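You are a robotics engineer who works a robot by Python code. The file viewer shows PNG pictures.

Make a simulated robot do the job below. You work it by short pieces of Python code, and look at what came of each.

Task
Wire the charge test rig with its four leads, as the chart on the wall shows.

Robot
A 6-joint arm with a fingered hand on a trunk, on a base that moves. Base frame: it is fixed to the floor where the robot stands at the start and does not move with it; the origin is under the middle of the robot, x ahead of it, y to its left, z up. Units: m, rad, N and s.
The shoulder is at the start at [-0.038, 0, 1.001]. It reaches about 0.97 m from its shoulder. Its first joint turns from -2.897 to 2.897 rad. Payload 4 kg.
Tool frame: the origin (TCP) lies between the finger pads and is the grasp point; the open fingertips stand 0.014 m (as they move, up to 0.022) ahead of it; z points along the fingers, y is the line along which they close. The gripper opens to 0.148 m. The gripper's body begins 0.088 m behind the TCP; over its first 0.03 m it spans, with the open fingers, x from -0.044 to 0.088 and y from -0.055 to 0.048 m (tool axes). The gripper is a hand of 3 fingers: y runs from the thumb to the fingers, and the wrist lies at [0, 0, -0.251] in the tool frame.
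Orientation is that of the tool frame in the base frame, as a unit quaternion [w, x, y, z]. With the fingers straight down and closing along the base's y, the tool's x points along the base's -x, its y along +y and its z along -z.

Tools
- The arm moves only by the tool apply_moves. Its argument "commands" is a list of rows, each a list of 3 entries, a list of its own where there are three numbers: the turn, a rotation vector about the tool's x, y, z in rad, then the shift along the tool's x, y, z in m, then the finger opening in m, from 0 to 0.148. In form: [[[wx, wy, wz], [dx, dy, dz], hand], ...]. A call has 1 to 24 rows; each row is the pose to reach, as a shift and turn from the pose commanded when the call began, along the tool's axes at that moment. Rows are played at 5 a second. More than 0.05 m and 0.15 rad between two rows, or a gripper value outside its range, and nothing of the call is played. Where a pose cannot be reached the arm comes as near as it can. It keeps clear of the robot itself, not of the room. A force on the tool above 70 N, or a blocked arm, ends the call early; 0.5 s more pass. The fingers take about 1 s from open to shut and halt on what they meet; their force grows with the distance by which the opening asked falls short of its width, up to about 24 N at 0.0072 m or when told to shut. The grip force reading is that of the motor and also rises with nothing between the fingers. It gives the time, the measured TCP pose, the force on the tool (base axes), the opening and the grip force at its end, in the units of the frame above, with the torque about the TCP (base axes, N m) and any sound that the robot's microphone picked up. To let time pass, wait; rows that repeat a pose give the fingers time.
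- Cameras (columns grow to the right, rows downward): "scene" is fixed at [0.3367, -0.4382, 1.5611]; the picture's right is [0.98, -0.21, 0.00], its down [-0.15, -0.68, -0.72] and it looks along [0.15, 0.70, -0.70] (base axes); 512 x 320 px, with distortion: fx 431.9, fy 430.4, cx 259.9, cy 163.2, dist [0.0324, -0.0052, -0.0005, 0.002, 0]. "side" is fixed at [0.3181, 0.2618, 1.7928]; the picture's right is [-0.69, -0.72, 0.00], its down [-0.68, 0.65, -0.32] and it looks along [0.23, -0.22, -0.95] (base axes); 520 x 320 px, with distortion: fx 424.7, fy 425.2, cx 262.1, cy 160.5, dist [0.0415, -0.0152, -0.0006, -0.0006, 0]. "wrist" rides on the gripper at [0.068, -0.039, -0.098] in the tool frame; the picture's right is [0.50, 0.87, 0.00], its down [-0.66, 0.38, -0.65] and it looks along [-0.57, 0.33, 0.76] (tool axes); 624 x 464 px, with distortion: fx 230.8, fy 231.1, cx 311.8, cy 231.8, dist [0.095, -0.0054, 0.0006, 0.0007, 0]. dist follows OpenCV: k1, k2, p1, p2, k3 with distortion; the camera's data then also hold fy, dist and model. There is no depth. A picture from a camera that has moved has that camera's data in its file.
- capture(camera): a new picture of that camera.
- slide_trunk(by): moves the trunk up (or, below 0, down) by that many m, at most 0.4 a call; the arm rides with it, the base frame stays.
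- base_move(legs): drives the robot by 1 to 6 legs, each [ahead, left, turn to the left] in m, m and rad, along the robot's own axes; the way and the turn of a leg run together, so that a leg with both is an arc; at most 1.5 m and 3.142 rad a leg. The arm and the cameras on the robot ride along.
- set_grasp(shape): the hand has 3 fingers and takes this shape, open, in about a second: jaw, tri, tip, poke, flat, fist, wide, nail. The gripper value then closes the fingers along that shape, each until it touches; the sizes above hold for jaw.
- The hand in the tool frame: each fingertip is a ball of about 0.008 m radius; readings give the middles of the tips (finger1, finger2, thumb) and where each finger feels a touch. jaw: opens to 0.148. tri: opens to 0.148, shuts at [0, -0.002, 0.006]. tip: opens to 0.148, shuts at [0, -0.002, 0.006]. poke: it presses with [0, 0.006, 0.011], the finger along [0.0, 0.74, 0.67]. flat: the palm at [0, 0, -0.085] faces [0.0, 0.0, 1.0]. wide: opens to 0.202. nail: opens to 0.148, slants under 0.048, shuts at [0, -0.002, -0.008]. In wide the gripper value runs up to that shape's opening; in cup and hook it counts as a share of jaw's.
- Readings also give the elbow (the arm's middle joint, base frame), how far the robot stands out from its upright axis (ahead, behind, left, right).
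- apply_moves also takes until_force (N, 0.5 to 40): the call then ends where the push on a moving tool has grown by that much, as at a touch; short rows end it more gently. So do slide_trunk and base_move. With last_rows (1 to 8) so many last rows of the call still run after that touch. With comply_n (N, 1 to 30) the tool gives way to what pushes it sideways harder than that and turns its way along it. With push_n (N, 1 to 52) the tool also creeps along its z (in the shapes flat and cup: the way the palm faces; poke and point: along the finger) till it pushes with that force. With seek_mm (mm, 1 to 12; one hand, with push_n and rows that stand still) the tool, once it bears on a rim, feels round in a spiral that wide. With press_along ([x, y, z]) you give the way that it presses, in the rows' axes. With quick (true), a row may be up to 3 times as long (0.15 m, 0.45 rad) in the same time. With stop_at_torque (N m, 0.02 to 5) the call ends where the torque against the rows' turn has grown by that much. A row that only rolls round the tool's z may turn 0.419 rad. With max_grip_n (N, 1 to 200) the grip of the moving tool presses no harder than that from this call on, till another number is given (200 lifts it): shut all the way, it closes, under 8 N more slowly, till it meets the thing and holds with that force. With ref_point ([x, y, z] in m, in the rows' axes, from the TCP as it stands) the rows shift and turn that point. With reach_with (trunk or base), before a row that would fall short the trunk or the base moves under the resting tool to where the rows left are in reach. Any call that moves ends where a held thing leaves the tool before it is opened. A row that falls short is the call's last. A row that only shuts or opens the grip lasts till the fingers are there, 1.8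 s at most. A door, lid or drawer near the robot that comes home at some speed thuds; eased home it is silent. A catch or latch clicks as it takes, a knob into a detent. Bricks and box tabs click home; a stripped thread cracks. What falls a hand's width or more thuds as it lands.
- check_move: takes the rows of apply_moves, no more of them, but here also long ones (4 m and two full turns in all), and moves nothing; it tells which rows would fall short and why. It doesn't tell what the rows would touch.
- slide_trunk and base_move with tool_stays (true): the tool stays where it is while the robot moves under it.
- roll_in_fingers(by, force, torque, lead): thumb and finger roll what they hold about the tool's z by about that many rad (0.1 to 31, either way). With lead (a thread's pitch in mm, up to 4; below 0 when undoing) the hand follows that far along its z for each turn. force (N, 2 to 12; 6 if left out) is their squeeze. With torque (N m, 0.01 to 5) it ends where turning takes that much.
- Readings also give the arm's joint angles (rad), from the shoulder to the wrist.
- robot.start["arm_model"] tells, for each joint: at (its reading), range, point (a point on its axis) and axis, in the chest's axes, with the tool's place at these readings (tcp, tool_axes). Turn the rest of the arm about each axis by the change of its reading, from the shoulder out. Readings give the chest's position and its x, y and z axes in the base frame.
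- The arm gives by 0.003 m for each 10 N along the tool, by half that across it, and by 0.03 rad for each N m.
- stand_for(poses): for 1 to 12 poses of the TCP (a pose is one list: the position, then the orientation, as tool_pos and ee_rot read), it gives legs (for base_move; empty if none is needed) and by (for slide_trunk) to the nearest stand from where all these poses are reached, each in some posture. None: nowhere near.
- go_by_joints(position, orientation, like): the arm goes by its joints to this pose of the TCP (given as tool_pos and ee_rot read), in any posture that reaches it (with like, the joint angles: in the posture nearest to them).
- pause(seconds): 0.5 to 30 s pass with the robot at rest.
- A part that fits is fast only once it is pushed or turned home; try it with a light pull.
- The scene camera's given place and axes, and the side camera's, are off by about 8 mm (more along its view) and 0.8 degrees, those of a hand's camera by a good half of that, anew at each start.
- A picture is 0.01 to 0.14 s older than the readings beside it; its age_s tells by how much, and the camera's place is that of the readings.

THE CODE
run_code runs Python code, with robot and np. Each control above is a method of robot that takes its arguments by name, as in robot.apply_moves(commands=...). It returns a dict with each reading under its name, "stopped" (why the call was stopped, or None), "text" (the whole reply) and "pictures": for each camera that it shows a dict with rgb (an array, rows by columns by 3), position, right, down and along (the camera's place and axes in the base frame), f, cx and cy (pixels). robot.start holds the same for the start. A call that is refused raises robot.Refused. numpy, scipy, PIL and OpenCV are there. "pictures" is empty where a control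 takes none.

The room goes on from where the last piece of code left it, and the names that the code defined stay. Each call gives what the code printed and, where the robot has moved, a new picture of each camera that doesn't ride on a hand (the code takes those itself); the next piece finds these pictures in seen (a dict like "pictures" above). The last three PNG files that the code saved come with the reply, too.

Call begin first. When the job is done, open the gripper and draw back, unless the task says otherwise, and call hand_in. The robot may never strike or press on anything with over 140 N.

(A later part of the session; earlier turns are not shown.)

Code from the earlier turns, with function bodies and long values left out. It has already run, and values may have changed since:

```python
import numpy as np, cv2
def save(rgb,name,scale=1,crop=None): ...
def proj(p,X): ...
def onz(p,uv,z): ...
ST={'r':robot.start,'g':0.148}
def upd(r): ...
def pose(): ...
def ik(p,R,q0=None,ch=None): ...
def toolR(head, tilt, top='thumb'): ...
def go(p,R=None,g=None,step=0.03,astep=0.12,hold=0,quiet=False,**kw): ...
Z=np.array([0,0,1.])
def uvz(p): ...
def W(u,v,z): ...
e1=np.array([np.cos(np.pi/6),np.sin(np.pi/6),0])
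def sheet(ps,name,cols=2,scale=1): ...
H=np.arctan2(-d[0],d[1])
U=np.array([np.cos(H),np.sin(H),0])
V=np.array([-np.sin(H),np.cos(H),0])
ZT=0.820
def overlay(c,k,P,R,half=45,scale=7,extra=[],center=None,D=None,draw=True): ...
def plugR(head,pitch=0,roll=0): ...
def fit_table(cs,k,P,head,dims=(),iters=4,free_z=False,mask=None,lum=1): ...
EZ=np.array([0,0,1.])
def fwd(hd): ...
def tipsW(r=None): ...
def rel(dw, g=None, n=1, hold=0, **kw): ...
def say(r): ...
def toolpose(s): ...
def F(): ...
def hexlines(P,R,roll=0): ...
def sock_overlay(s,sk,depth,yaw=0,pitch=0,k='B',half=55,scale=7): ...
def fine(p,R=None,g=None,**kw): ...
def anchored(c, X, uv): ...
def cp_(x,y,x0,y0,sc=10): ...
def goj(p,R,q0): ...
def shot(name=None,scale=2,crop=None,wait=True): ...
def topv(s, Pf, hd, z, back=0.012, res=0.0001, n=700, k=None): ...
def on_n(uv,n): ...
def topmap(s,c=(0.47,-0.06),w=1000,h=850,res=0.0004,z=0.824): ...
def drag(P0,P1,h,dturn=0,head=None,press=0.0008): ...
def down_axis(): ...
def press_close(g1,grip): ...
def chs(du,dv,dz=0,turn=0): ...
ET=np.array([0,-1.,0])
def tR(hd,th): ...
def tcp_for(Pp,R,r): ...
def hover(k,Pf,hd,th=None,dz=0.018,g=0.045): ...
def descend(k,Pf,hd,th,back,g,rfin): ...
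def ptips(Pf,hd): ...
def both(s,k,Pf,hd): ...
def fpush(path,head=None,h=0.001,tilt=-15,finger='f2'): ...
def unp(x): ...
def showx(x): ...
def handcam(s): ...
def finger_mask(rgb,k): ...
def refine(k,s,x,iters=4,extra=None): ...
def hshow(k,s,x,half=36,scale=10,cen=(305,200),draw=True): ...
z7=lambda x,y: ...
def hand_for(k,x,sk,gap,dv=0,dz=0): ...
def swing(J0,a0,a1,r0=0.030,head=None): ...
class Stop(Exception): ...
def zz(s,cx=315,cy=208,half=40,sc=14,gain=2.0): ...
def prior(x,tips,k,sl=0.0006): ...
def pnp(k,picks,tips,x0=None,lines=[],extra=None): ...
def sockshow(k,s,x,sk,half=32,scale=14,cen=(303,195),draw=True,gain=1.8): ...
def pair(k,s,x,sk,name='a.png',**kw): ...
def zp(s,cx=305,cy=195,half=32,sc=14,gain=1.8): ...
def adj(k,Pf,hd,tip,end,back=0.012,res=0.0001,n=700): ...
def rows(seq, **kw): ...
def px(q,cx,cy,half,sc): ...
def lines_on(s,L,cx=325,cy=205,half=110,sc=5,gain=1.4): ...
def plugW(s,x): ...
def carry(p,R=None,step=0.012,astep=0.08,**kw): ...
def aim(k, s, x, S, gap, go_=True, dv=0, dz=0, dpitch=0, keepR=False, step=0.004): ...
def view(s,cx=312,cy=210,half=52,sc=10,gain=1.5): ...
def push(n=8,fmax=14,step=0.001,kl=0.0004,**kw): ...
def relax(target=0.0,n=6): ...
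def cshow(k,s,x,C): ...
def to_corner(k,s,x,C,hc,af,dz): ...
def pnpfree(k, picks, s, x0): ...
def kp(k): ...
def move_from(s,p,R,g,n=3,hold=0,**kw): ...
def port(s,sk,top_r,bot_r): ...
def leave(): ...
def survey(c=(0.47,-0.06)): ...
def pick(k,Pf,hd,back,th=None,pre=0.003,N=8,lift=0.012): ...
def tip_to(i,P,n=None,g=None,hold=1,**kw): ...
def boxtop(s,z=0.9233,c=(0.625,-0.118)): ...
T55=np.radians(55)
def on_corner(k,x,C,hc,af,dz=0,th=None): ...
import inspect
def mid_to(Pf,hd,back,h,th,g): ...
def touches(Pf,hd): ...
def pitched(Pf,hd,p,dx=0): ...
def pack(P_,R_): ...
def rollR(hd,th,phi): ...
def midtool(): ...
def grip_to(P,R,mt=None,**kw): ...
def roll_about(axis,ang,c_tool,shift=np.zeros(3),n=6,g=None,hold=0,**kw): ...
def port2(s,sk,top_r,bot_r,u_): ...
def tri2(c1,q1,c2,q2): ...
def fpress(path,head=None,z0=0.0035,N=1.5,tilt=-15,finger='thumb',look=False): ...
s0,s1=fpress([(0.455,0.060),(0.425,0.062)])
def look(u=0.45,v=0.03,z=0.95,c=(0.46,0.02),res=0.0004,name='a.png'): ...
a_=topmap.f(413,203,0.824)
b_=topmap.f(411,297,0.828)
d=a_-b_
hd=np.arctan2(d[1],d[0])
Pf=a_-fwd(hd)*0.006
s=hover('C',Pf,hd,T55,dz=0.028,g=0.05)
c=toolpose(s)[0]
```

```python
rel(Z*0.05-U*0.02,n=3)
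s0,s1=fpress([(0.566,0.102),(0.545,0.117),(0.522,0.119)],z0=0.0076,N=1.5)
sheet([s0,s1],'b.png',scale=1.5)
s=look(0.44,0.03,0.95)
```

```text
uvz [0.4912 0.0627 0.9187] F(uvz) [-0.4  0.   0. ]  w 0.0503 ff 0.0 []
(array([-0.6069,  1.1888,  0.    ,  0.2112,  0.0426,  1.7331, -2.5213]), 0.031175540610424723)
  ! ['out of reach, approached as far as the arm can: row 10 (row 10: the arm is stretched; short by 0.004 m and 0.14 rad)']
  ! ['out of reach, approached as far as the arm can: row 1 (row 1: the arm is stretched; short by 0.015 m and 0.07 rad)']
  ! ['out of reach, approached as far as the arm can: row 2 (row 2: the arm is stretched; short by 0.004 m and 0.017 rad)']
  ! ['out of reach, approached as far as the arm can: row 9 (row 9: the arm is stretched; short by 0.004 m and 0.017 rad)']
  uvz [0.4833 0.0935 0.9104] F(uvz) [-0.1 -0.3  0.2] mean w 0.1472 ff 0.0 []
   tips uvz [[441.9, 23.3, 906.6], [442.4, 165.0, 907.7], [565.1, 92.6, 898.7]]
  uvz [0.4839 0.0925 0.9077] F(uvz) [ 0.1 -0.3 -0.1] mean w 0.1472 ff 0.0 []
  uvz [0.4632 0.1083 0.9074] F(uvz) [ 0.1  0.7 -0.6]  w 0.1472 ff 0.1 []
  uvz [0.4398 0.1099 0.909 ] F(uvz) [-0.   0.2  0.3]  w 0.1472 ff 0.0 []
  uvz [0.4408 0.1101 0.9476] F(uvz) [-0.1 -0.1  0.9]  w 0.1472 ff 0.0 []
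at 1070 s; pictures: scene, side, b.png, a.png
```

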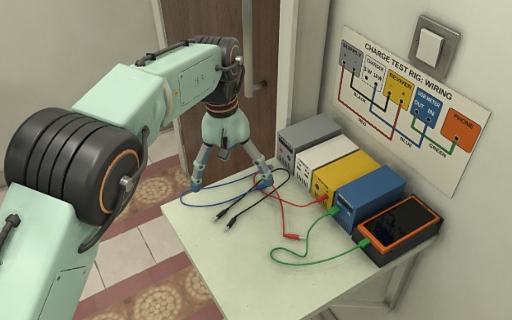

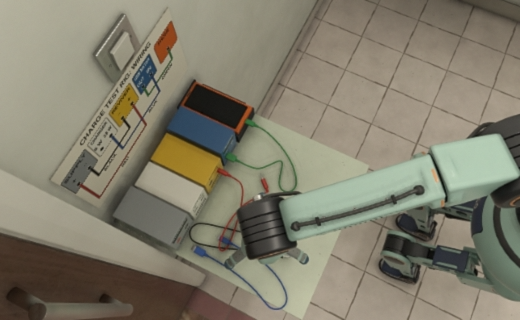

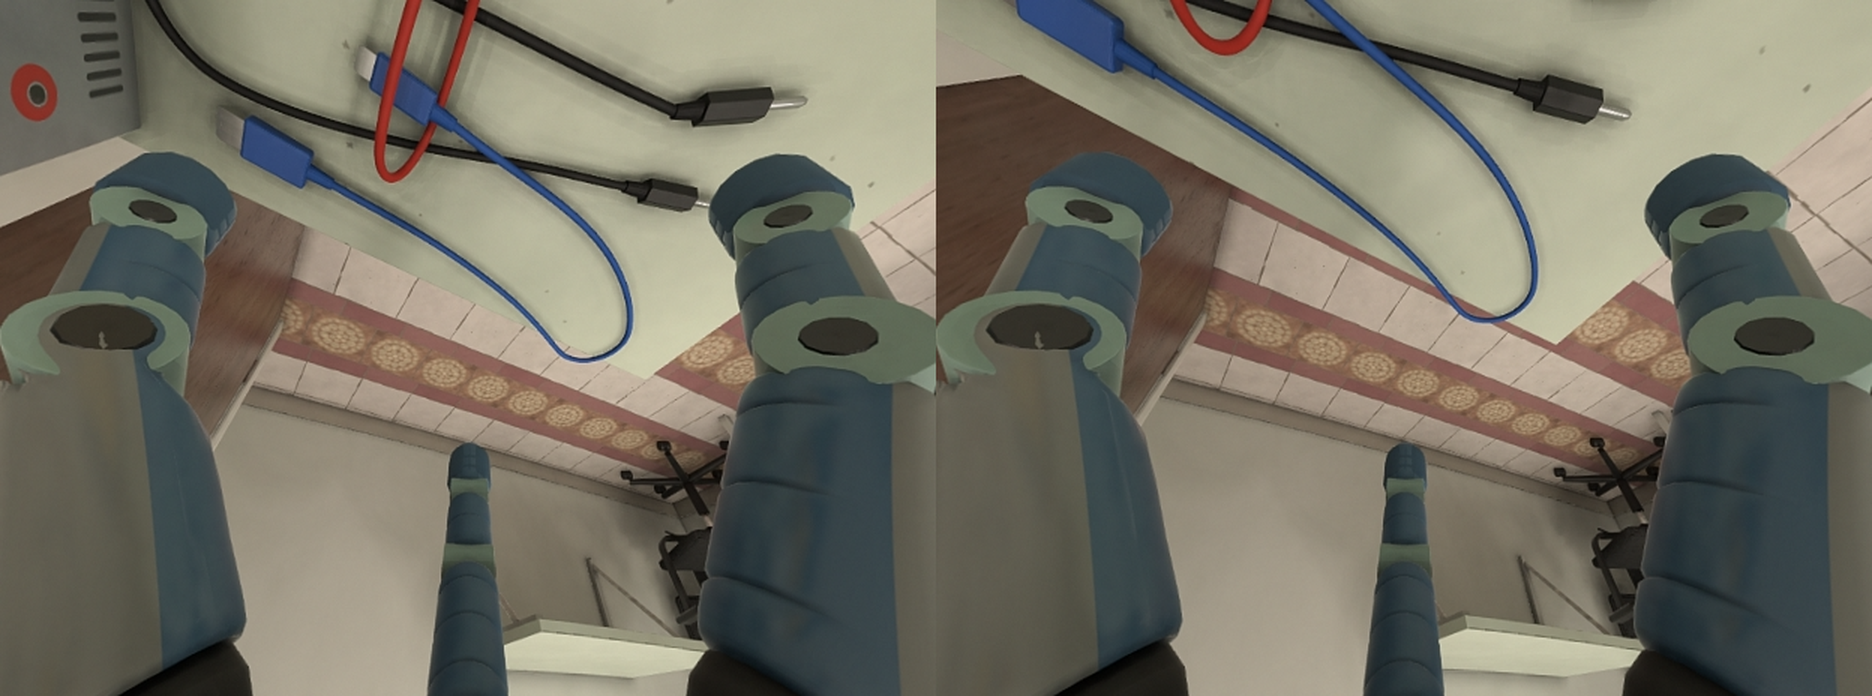

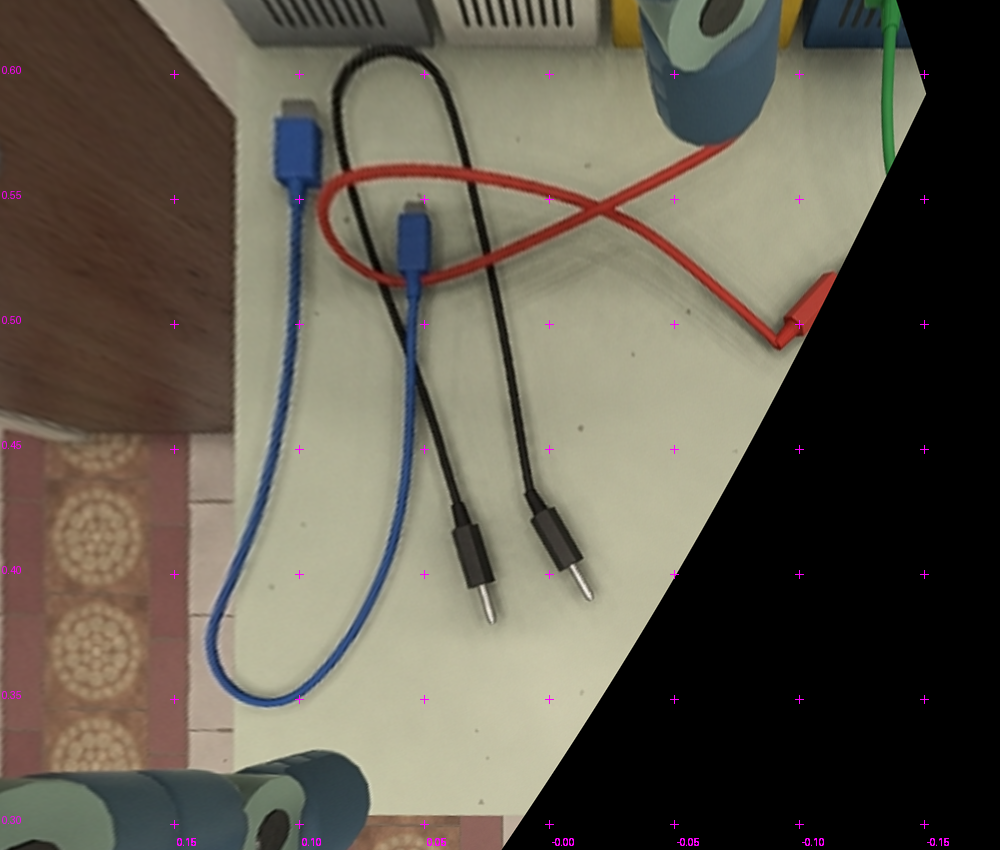

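```python
src=inspect.getsource(fpress).replace("print(ik(P[0],R))","print(ik(P[0],R));assert all(ik(q_+Z*h_,R)[1]<1e-3 for q_ in P for h_ in (0,0.06)),'reach'")
exec(src)
go(W(0.42,-0.05,0.97),quiet=True)
r=upd(robot.base_move(legs=[[0,0.13,0]]));say(r);print(r['robot x, y, heading'])
s0,s1=fpress([(0.566,0.102),(0.545,0.117),(0.522,0.119)],z0=0.0076,N=1.5)
sheet([s0,s1],'b.png',scale=1.5)
s=look(0.44,0.03,0.95)
```

```text
uvz [0.42   0.0805 0.9691] F(uvz) [ 0.3  0.1 -0.1]  w 0.1472 ff 0.0 []
[0.0278, -0.1949, 0.352]
(array([-0.4479,  0.9284,  0.    ,  0.7138,  0.0311,  1.5626, -2.6897]), 4.196455033183632e-13)
  ! ['touch: [-, -, [0.0009, -0.0881, 0.0135]]', "stopped in row 7: the force on the tool changed by as much as was asked; the commanded pose now lies on the row's line, as far along as the tool got"]
  uvz [0.4892 0.1029 0.8623] F(uvz) [0.5 0.3 0.8] mean w 0.1472 ff 0.0 []
   tips uvz [[447.9, 32.6, 866.5], [448.5, 174.3, 868.0], [567.1, 102.1, 834.7]]
  uvz [0.4891 0.1014 0.8627] F(uvz) [-0.1  0.3  2. ] mean w 0.1479 ff 0.1 ['touch: [-, -, [0.0006, -0.089, 0.0121]]']
  uvz [0.4683 0.1177 0.8617] F(uvz) [-0.4 -0.4 -1. ]  w 0.1479 ff 0.0 []
  uvz [0.4442 0.1173 0.8608] F(uvz) [0.2 0.7 0.7]  w 0.1479 ff 0.0 []
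  uvz [0.4436 0.1194 0.9003] F(uvz) [ 0.4  0.1 -0.3]  w 0.1479 ff 0.1 []
at 1089 s; pictures: scene, side, b.png, a.png
```

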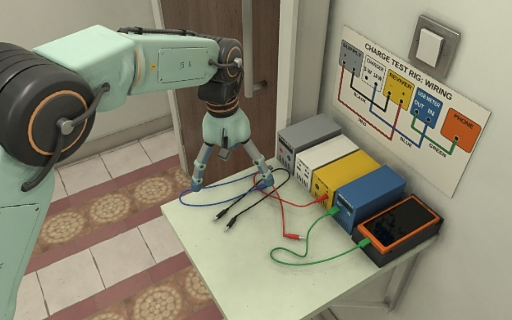

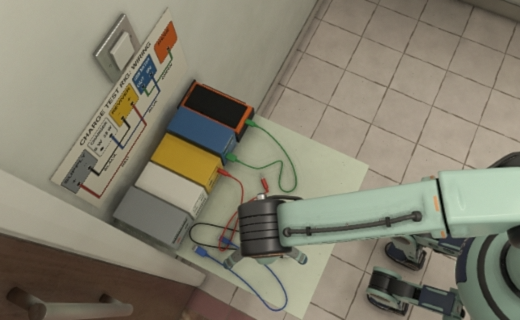

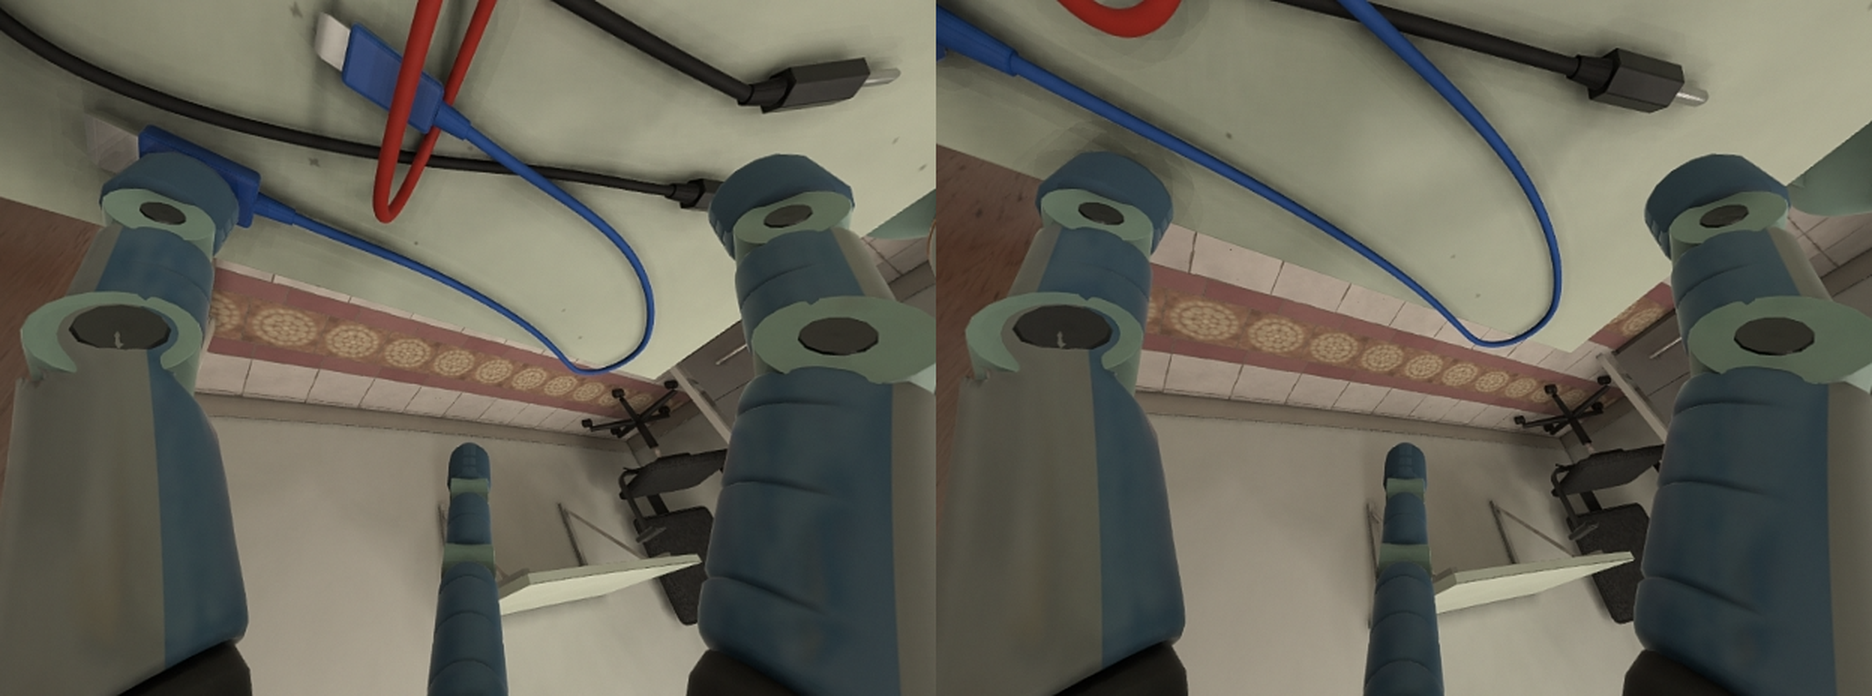

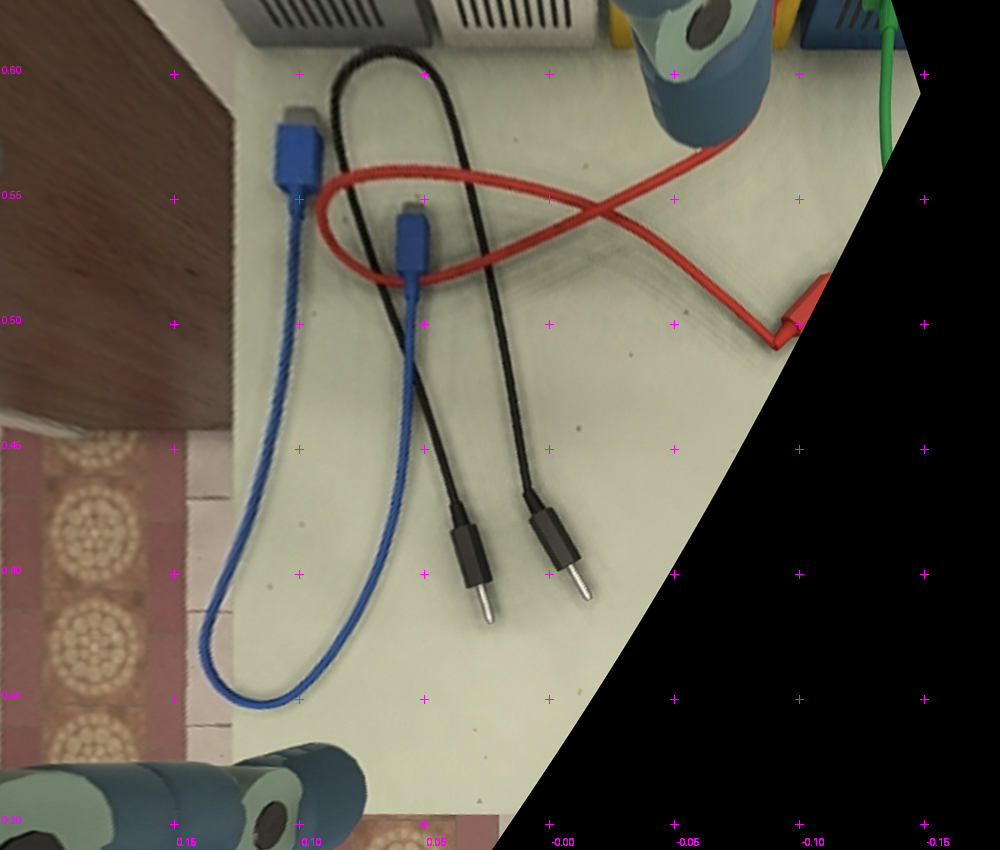

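```python
def mp(s,x_,y,z):
    c=toolpose(s)[0];return uvz(onz(c,proj(c,topmap.f(x_,y))[0],z))
q=mp(s,291,330,0.8218);print(q,'edge',mp(s,234,330,0.820),mp(s,234,600,0.820),'front',mp(s,450,814,0.820))
s0,s1=fpress([(q[0],q[1]),(q[0]-0.03,0.114),(q[0]-0.068,0.117)],N=1.5,tilt=-12)
sheet([s0,s1],'b.png',scale=1.5)
s=look(0.44,0.03,0.95)
```

```text
[0.4988 0.1047 0.8218] edge [0.4996 0.129  0.82  ] [0.3896 0.129  0.82  ] front [0.3024 0.041  0.82  ]
(array([-0.507 ,  0.6745,  0.    ,  1.247 ,  0.0103,  1.2354, -2.633 ]), 4.786977079356912e-09)
  ! ["stopped in row 8: the force on the tool changed by as much as was asked; the commanded pose now lies on the row's line, as far along as the tool got"]
  uvz [0.42   0.105  0.8535] F(uvz) [-0.   0.2  0.7] mean w 0.148 ff 0.1 []
   tips uvz [[378.7, 34.7, 855.5], [378.9, 176.4, 856.9], [499.3, 104.8, 830.6]]
  uvz [0.4198 0.105  0.8531] F(uvz) [-0.3  0.1  1.2] mean w 0.1478 ff 0.0 []
  uvz [0.3905 0.1136 0.8529] F(uvz) [ 0.6 -0.8  2.7]  w 0.1477 ff 0.1 []
  uvz [0.3516 0.1172 0.852 ] F(uvz) [0.7 1.1 0.9]  w 0.1475 ff 0.2 []
  uvz [0.3516 0.1178 0.8915] F(uvz) [-0.5  0.7  0.9]  w 0.148 ff 0.1 []
at 1106 s; pictures: scene, side, b.png, a.png
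```

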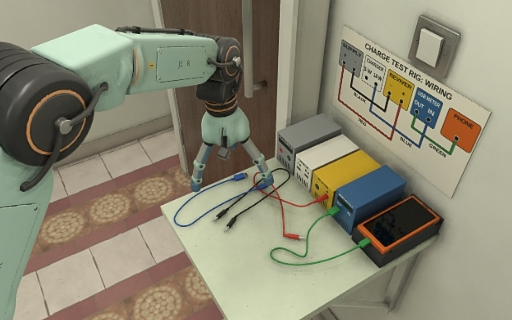

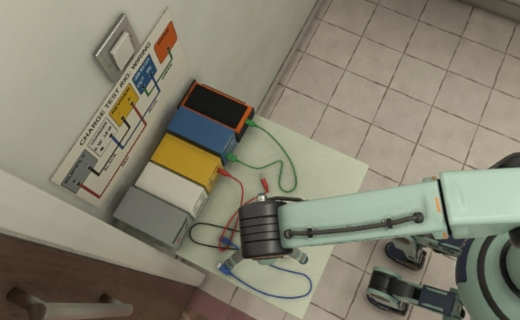

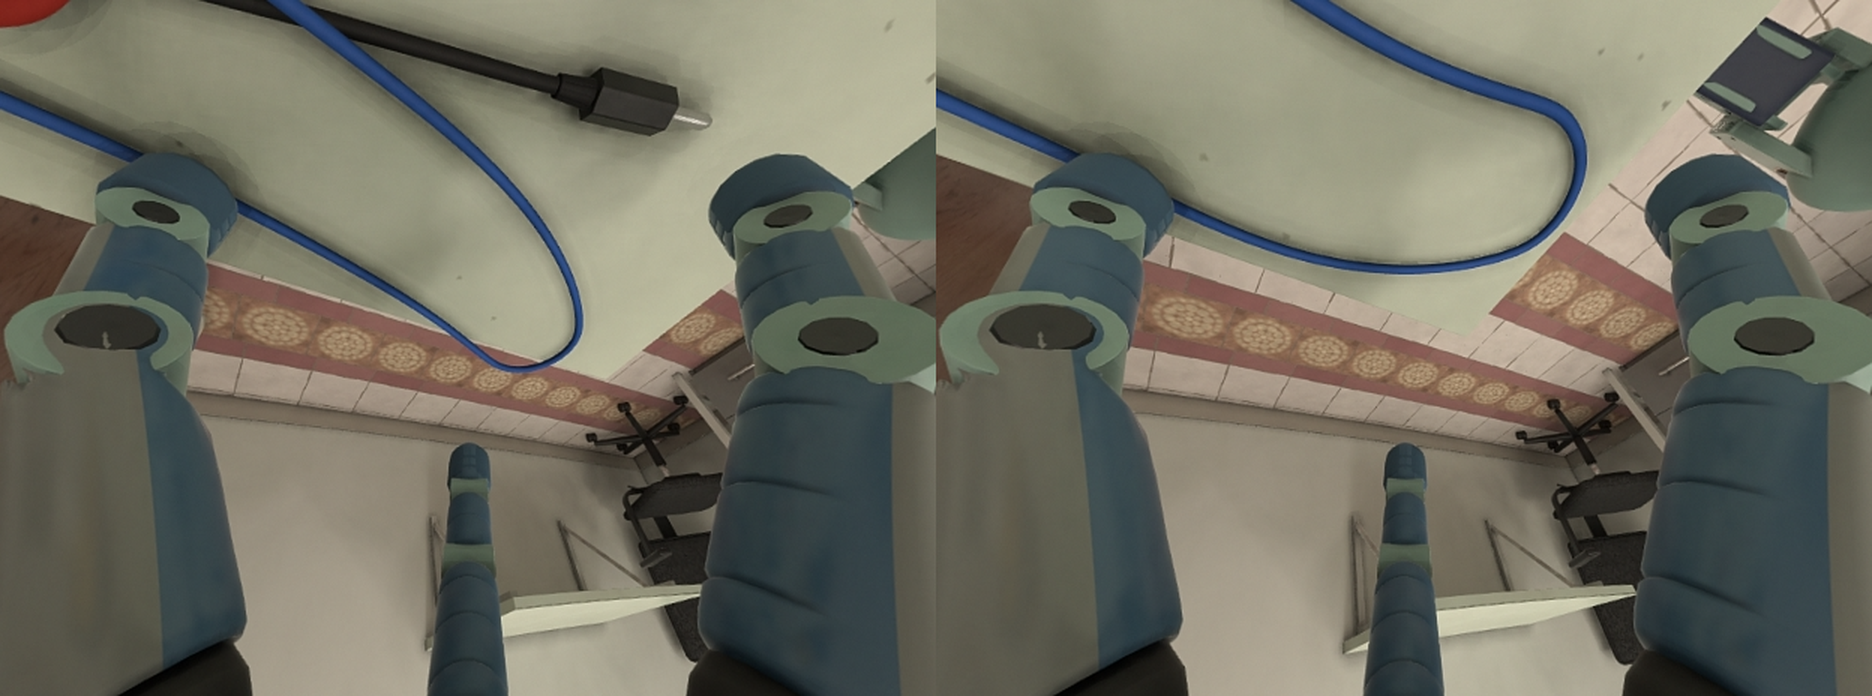

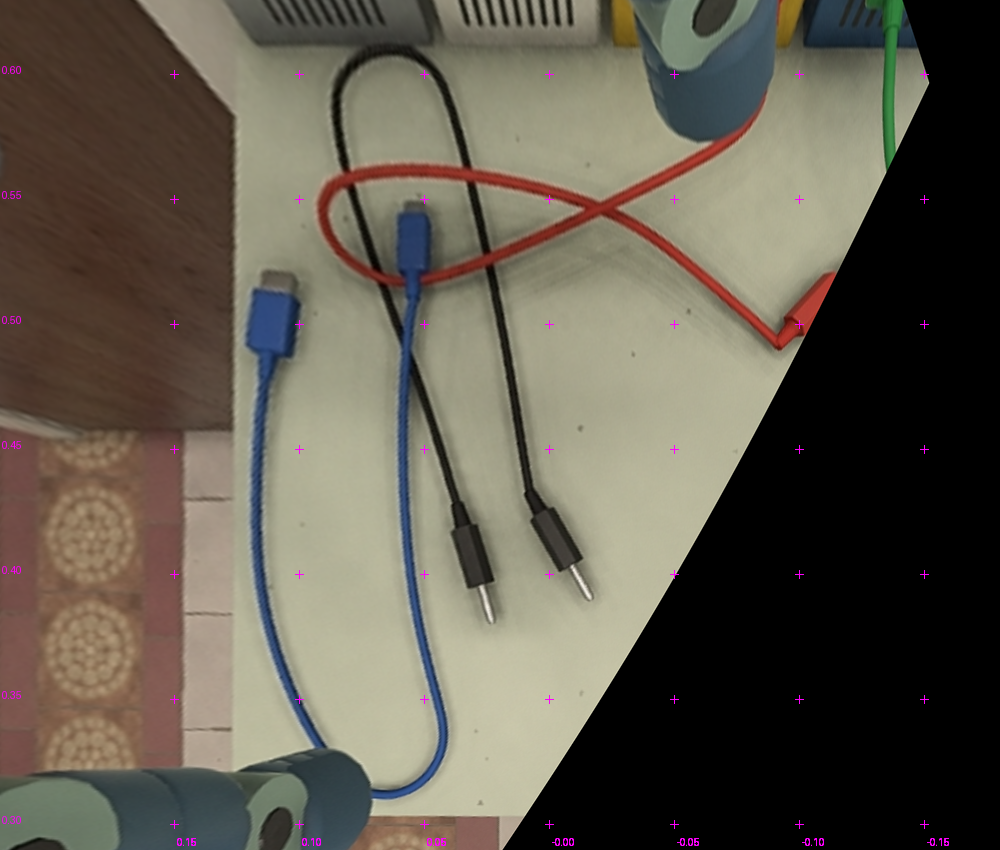

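```python
q=mp(s,404,450,0.8222);print(q)
s0,s1=fpress([(q[0],q[1]),(q[0]-0.03,q[1]+0.010),(q[0]-0.062,q[1]+0.017)],N=1.5,tilt=-12)
s=look(0.44,0.03,0.95)
```

```text
[0.4502 0.0589 0.8222]
(array([-0.4761,  0.5092,  0.    ,  1.5606,  0.0104,  1.0874, -2.6653]), 2.0668165552597622e-13)
  ! ["stopped in row 7: the force on the tool changed by as much as was asked; the commanded pose now lies on the row's line, as far along as the tool got"]
  uvz [0.372  0.0593 0.8528] F(uvz) [0.5 0.1 0.8] mean w 0.1464 ff 0.1 []
   tips uvz [[330.8, -11.2, 854.3], [330.6, 130.5, 855.9], [451.4, 59.7, 831.5]]
  uvz [0.3719 0.0593 0.8527] F(uvz) [-0.9  0.1  1.5] mean w 0.148 ff 0.0 []
  uvz [0.3423 0.0692 0.8528] F(uvz) [ 0.5 -0.5  1. ]  w 0.1474 ff 0.1 []
  uvz [0.3098 0.0745 0.8528] F(uvz) [-0.2  0.2  0. ]  w 0.1479 ff 0.1 []
  uvz [0.309  0.0767 0.8921] F(uvz) [-0.5  0.3 -0.4]  w 0.1479 ff 0.0 []
at 1123 s; pictures: scene, side, a.png
```

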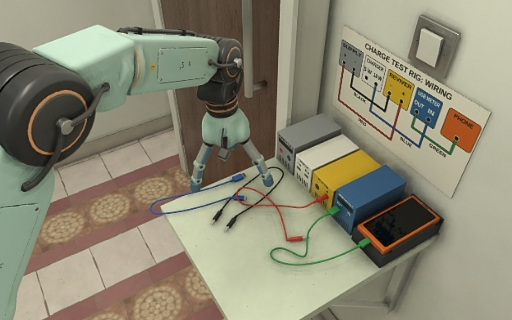

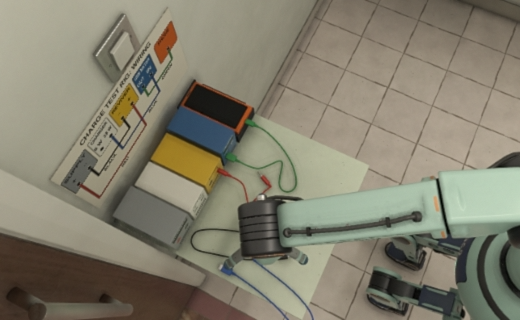

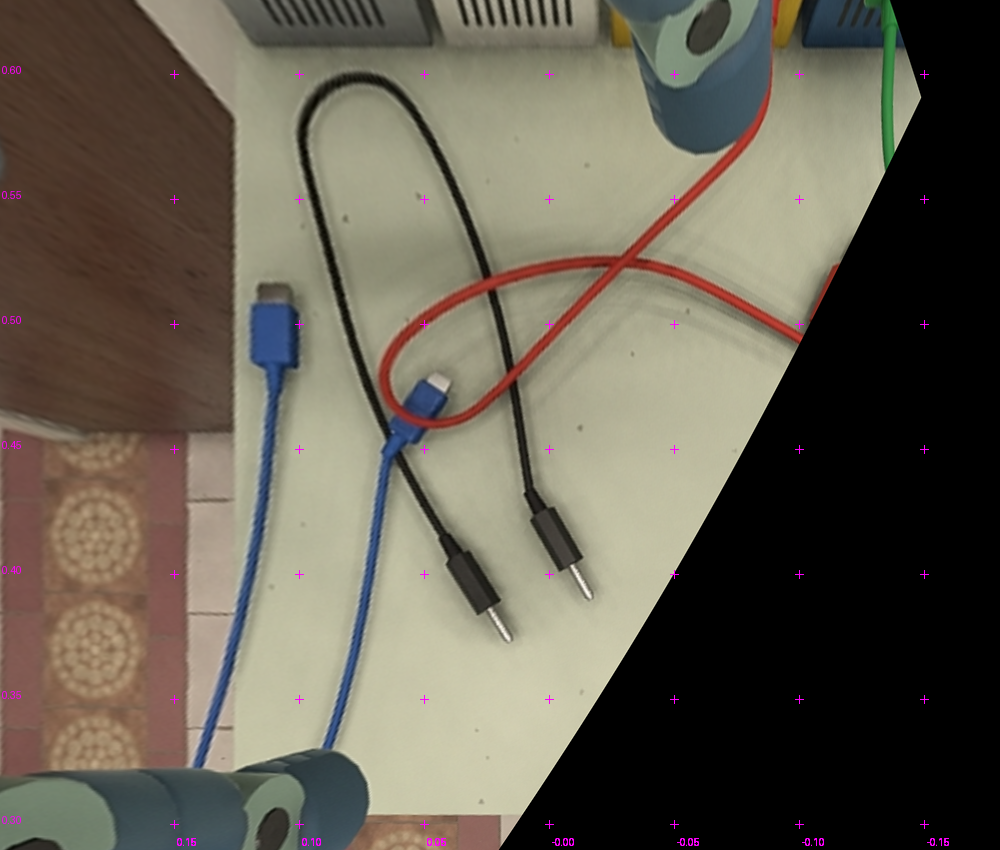

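```python
a_=mp(s,274,283,0.826);b_=mp(s,276,392,0.824)
a_=W(*a_);b_=W(*b_);d=a_-b_;hd=np.arctan2(d[1],d[0]);Pf=a_-fwd(hd)*0.009;Pf[2]=ZT+0.0038
Pf,hd,_=fit_table([toolpose(s)[0]],'A',Pf,hd)
go(W(0.47,0.10,0.93),tR(hd,T55),g=0.05,quiet=True)
s=hover('A',Pf,hd,T55,g=0.05)
Pf,hd,_=fit_table([toolpose(s)[0]],'A',Pf,hd)
sheet(both(s,'A',Pf,hd),'a.png');save(topmap(s,c=(0.5,0.1),res=0.0002,z=0.820),'b.png')
```

```text
A uvz [0.5069 0.1101 0.8238] head-H -0.1 {} n 30 med 0.3 
[-0.724, 0.534, 0.0, 1.955, -2.018, 0.745, -0.644]
A uvz [0.5061 0.1102 0.8238] head-H 0.5 {} n 49 med 0.34
at 1128 s; pictures: scene, side, a.png, b.png
```

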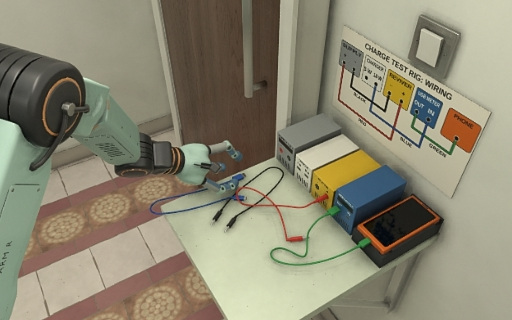

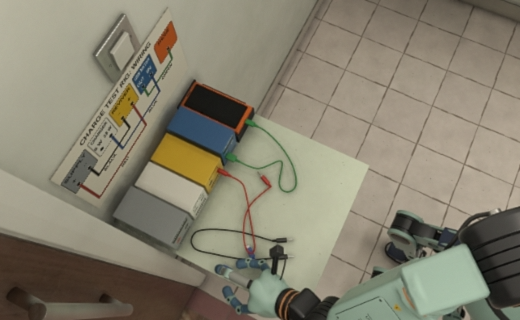

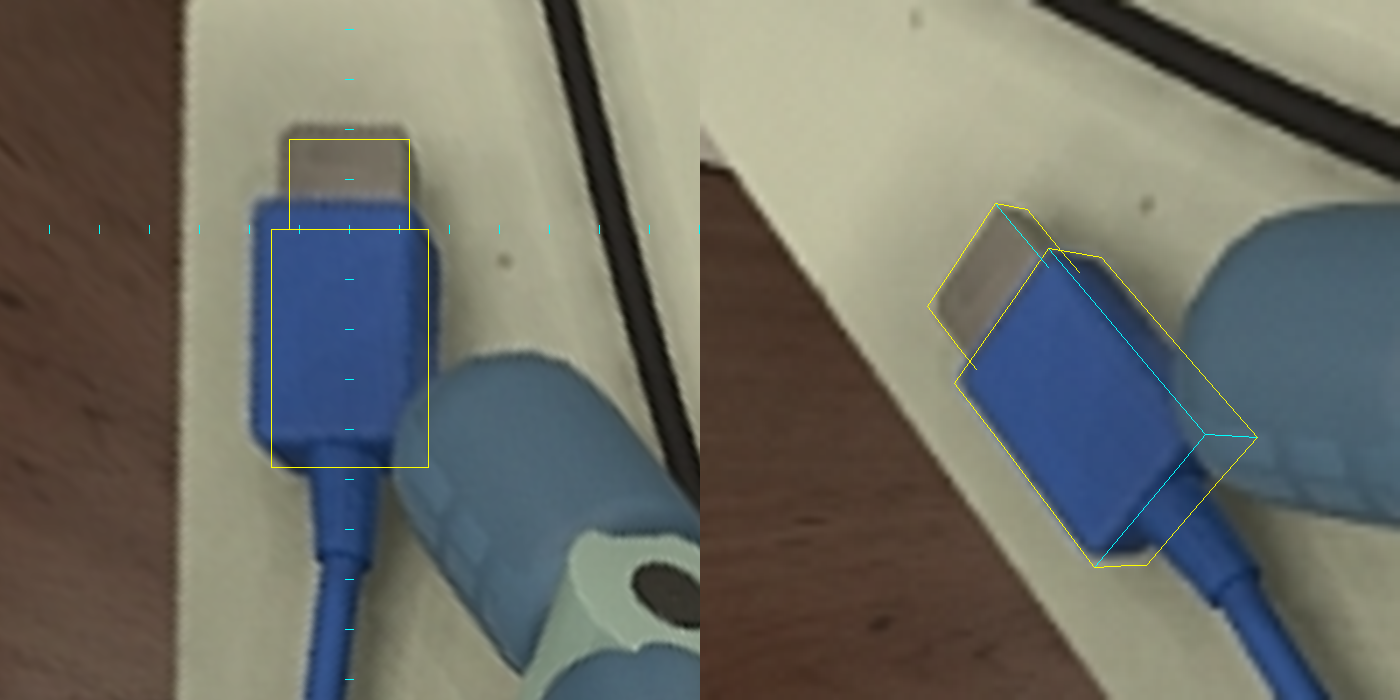

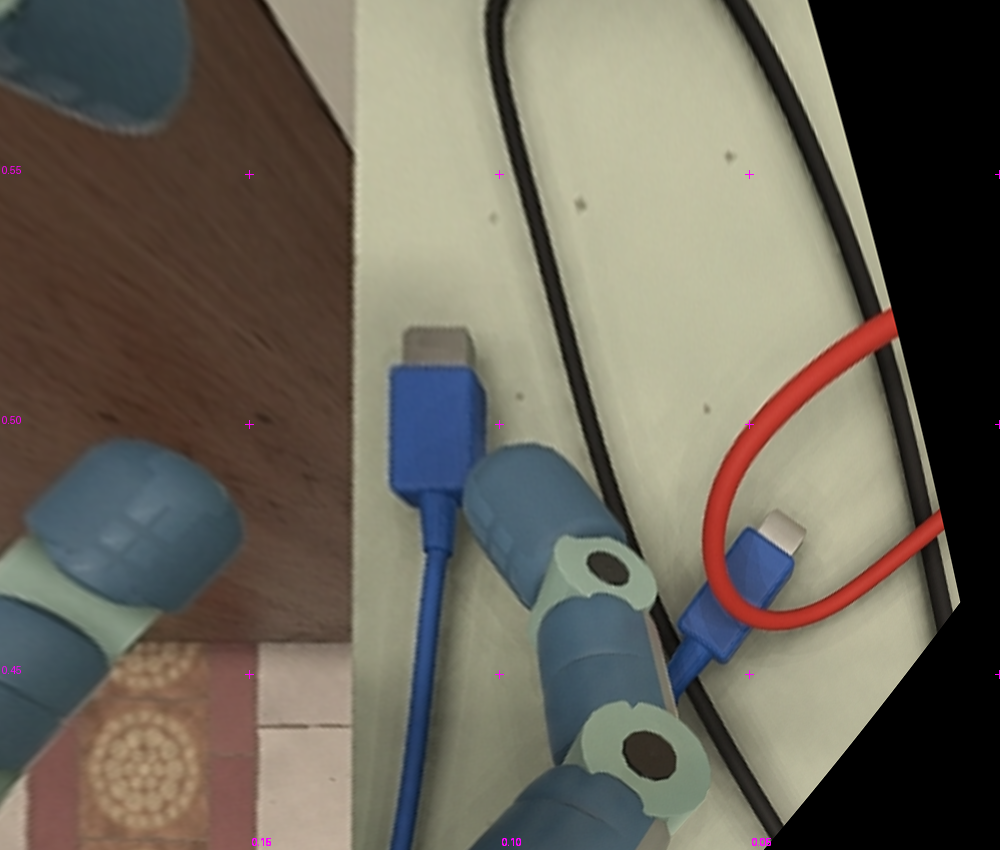

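```python
VL=0.1291;Pf=Pf+U*0.0004
s0=descend('A',Pf,hd,T55,0.017,0.024,0.015)
rows([(-Z*0.0015,0.024),(-Z*0.002,0.020),(-Z*0.002,0.010),(-Z*0.002,0.010)],max_grip_n=5);ptips(Pf,hd);touches(Pf,hd)
rows([(Z*0.001,0.010),(Z*0.002,0.010)]);ptips(Pf,hd)
assert ST['r']['gripper_width']>0.015
m=uvz(tipsW()[:2].mean(0));print(m)
rel(V*(VL-0.00785+0.002-m[1])+U*0.015,n=6,hold=2)
print('   tips uvz',[(uvz(t)*1000).round(1).tolist() for t in tipsW()])
s=shot(wait=False)
save(view(s,cx=316,cy=208,half=48,sc=10,gain=1.3),'a.png')
```

```text
! ["stopped in row 10: the force on the tool changed by as much as was asked; the commanded pose now lies on the row's line, as far along as the tool got"]
  uvz [0.4886 0.1076 0.8401] F(uvz) [ 0.1 -0.2  1.1] mean w 0.0235 ff 0.1 []
  tips in plug frame mm [[-19.1, -19.3, 8.3], [-18.2, 14.1, 7.9], [-1.6, -2.0, 31.7]]
  uvz [0.4875 0.1086 0.8374] F(uvz) [ 0.1 -0.2  0.4] mean w 0.0197 ff 4.9 ['touch: [[0.008, 0.0072, 0.0064], [-0.0079, 0.0069, 0.0053], -]']
   tips [[13.7, 5.3, 4.2], [-14.0, 6.0, 4.3], [0.1, -12.5, 4.1]]
  tips in plug frame mm [[-18.6, -15.1, 10.6], [-18.9, 12.6, 10.0], [-8.6, -1.5, 25.3]]
  touches [[-17.9, -9.4, 7.8, 6.4], [-18.6, 6.5, 8.7, 6.2], '-']
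  uvz [0.4885 0.1086 0.8409] F(uvz) [-0.3 -0.3 -0.4]  w 0.0197 ff 5.5 ['touch: [[0.0078, 0.0066, 0.0064], [-0.0081, 0.0069, 0.0046], -]']
   tips [[13.7, 5.3, 4.2], [-14.0, 6.0, 4.3], [0.1, -12.5, 4.1]]
  tips in plug frame mm [[-17.6, -15.0, 14.1], [-17.8, 12.7, 13.6], [-7.5, -1.5, 28.9]]
[0.4888 0.1088 0.8338]
  uvz [0.5031 0.122  0.8386] F(uvz) [ 0.2 -0.2 -0.1] mean w 0.0197 ff 4.6 ['touch: [[0.0081, 0.0071, 0.0053], [-0.0081, 0.0069, 0.0054], -]']
   tips uvz [[503.6, 108.3, 831.8], [503.1, 136.0, 831.3], [513.6, 122.0, 846.6]]
at 1141 s; pictures: scene, side, a.png
```

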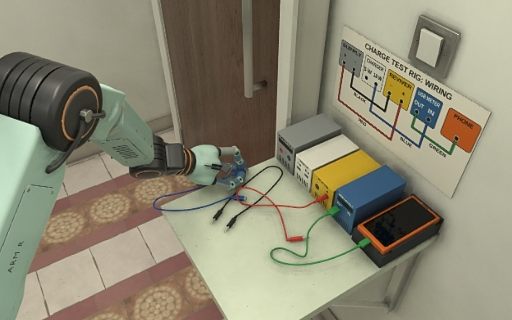

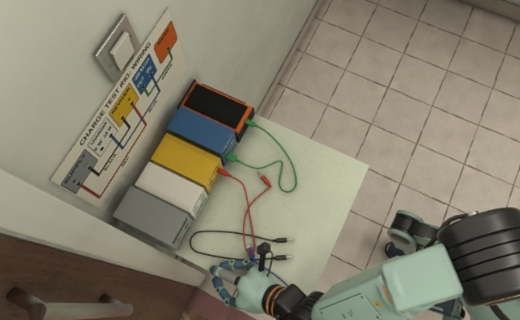

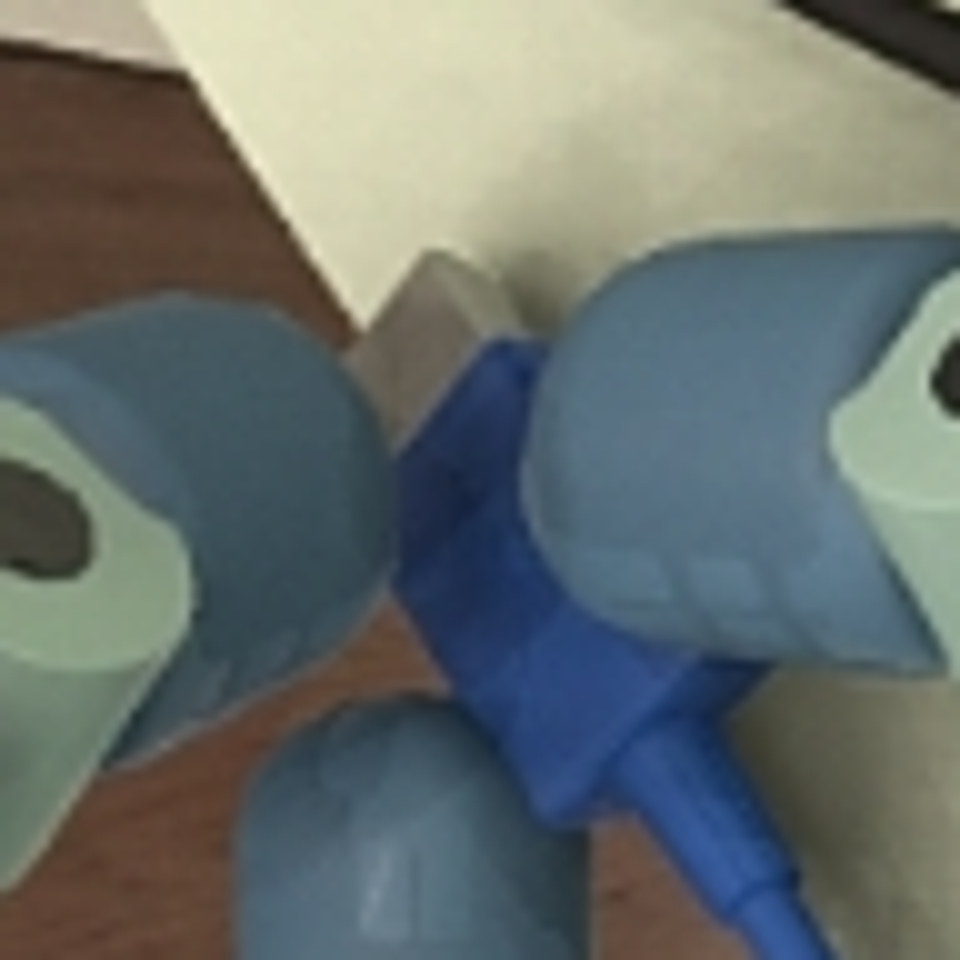

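```python
def tipsuv(): print('   tips uvz',[(uvz(t)*1000).round(1).tolist() for t in tipsW()])
def setdown(fz=1.5,nmax=6,**kw):
    for i in range(nmax):
        rel(-Z*0.0008,hold=3,**kw)
        if F()[2]>fz: break
    tipsuv()
rel(V*0.0012-Z*0.001,hold=2);setdown(1.2);rel(Z*0,hold=3,max_grip_n=2.5)
f1c=np.array([0.0138,0.0056,0.0042])
s1=shot(wait=False)
roll_about(fwd(hd),-np.radians(9),f1c,shift=V*0.0005,n=5,hold=2)
s2=shot(wait=False)
sheet([view(q,cx=318,cy=210,half=48,sc=8,gain=1.3) for q in (s1,s2)],'b.png')
```

```text
uvz [0.5035 0.125  0.8402] F(uvz) [-0.   0.  -0.2] mean w 0.0197 ff 5.4 ['touch: [[0.008, 0.0071, 0.0059], [-0.008, 0.0066, 0.0048], -]']
  uvz [0.5031 0.1259 0.8381] F(uvz) [0.  0.3 0. ] mean w 0.0197 ff 4.9 ['touch: [[0.0088, 0.007, 0.0055], [-0.0079, 0.0067, 0.0055], -]']
  uvz [0.5031 0.1259 0.8381] F(uvz) [ 0.3  0.3 -0.1] mean w 0.0197 ff 5.5 ['touch: [[0.0082, 0.0071, 0.0054], [-0.0078, 0.0065, 0.0052], -]']
  uvz [0.5042 0.1239 0.8372] F(uvz) [-0.2  0.1  0.1] mean w 0.0197 ff 5.2 ['touch: [[0.0076, 0.0073, 0.0057], [-0.0075, 0.0065, 0.0046], -]']
  uvz [0.5026 0.1253 0.8369] F(uvz) [-0.3  0.4  0.9] mean w 0.0194 ff 4.7 ['touch: [[0.0072, 0.0061, 0.0051], [-0.0093, 0.0059, 0.0062], -]']
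  uvz [0.5031 0.1249 0.8353] F(uvz) [-0.2  0.1  1.6] mean w 0.0194 ff 4.7 ['touch: [[0.0067, 0.0052, 0.0044], [-0.0094, 0.0062, 0.0035], -]']
   tips uvz [[503.8, 111.8, 830.0], [502.7, 139.8, 828.8], [513.5, 124.8, 843.3]]
  uvz [0.503  0.1249 0.8357] F(uvz) [-0.3  0.3  2.4] mean w 0.0193 ff 2.3 ['touch: [[0.0072, 0.0058, 0.0052], [-0.0096, 0.0054, 0.0052], -]']
  uvz [0.5041 0.1258 0.8343] F(uvz) [-0.1  0.8  3.1] mean w 0.0186 ff 2.5 ['touch: [[0.0104, 0.0061, 0.0073], [-0.0089, 0.006, 0.005], -]']
   tips uvz [[505.6, 110.4, 829.5], [504.9, 139.8, 825.5], [516.1, 127.0, 844.1]]
at 1151 s; pictures: scene, side, b.png
```

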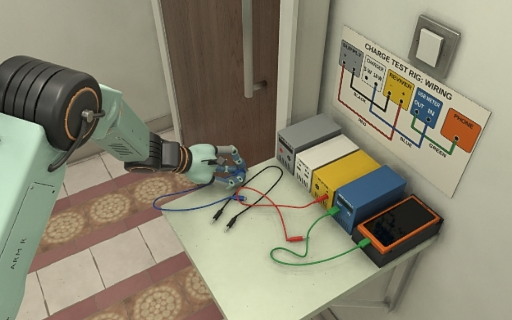

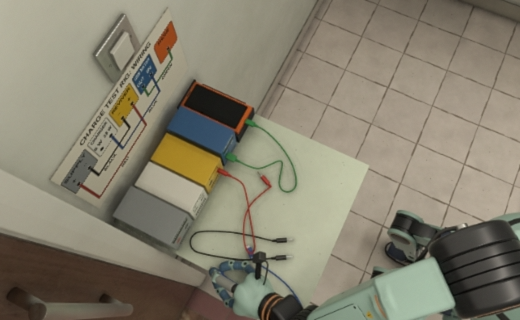

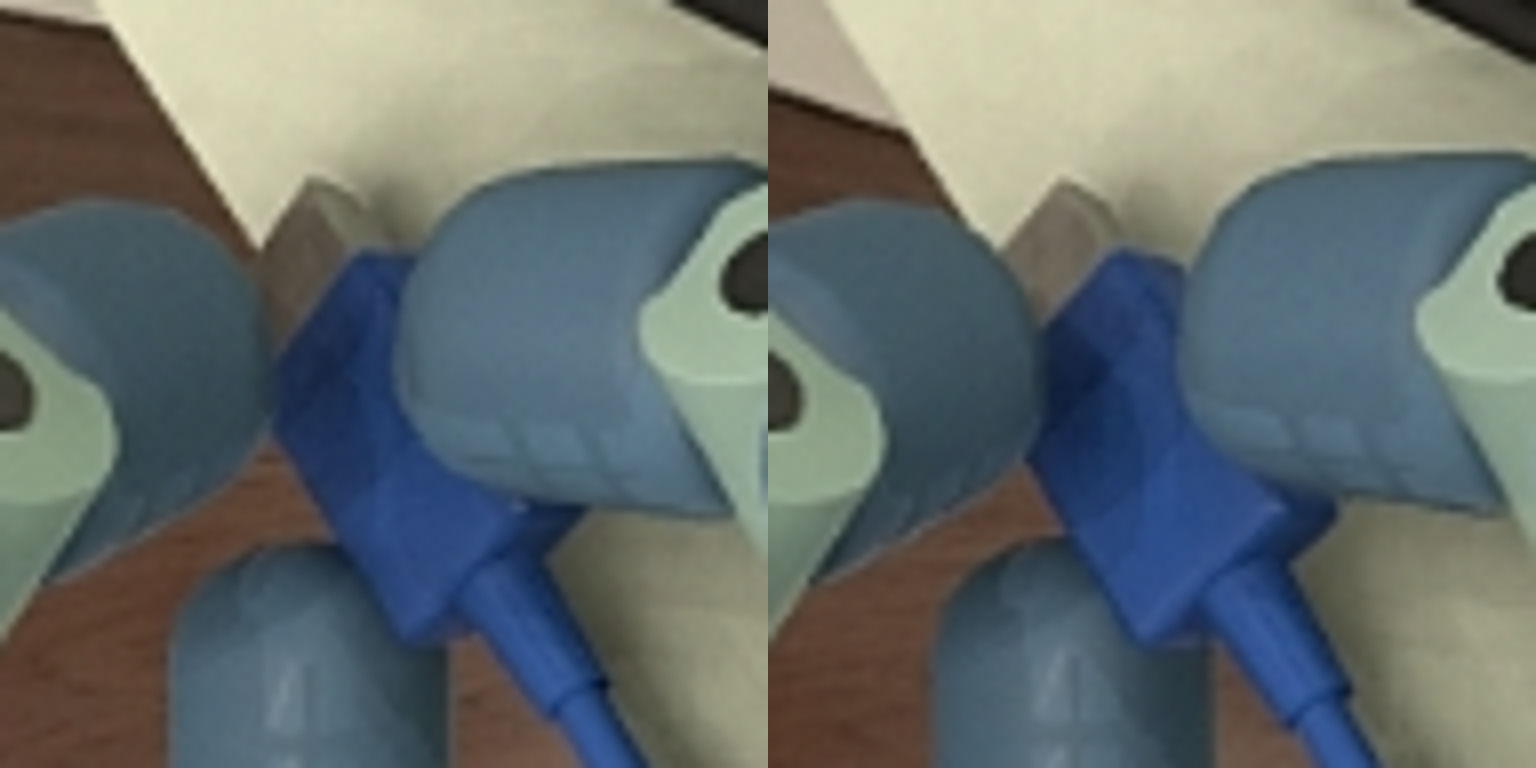

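```python
roll_about(fwd(hd),-np.radians(9),f1c,shift=-V*0.0003,n=5,hold=2)
s1=shot(wait=False)
rows([(Z*0,0.010),(Z*0,0.010),(Z*0,0.010)],max_grip_n=9);tipsuv()
s2=shot(wait=False)
rows([(Z*0.003+V*0.0005,0.010),(Z*0.007,0.010),(Z*0.011-V*0.002,0.010),(Z*0.013-V*0.008,0.010),(Z*0.015-V*0.014,0.010)])
s=shot(wait=False)
sheet([view(q,cx=318,cy=210,half=48,sc=6,gain=1.3) for q in (s1,s2,s)],'a.png',cols=3)
```

```text
uvz [0.5034 0.1259 0.831 ] F(uvz) [-0.4  0.6  3.1] mean w 0.0184 ff 1.7 ['touch: [[0.0088, 0.0061, 0.0111], [-0.008, 0.0076, 0.0058], -]']
   tips uvz [[504.8, 109.9, 828.7], [503.9, 136.4, 819.5], [515.4, 128.6, 840.5]]
  uvz [0.5034 0.1268 0.8284] F(uvz) [-0.6  0.3  1.2] mean w 0.0168 ff 8.3 ['touch: [[0.0063, 0.0033, 0.0036], [-0.0091, 0.0052, 0.0049], [0.0003, -0.005, 0.0064]]']
   tips [[10.4, 3.0, 3.6], [-12.5, 6.0, 4.1], [-0.9, -9.4, 3.2]]
   tips uvz [[504.7, 115.5, 827.3], [503.3, 136.5, 817.7], [511.4, 129.5, 833.7]]
  uvz [0.5036 0.1121 0.8447] F(uvz) [ 0.6 -0.7 -0.1]  w 0.0168 ff 9.2 ['touch: [[0.0071, 0.0036, 0.0041], [-0.0082, 0.0047, 0.0039], [0.0012, -0.004, 0.0064]]']
   tips [[12.2, 2.7, 4.1], [-12.5, 6.0, 4.1], [-0.9, -9.4, 3.2]]
at 1157 s; pictures: scene, side, a.png
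```

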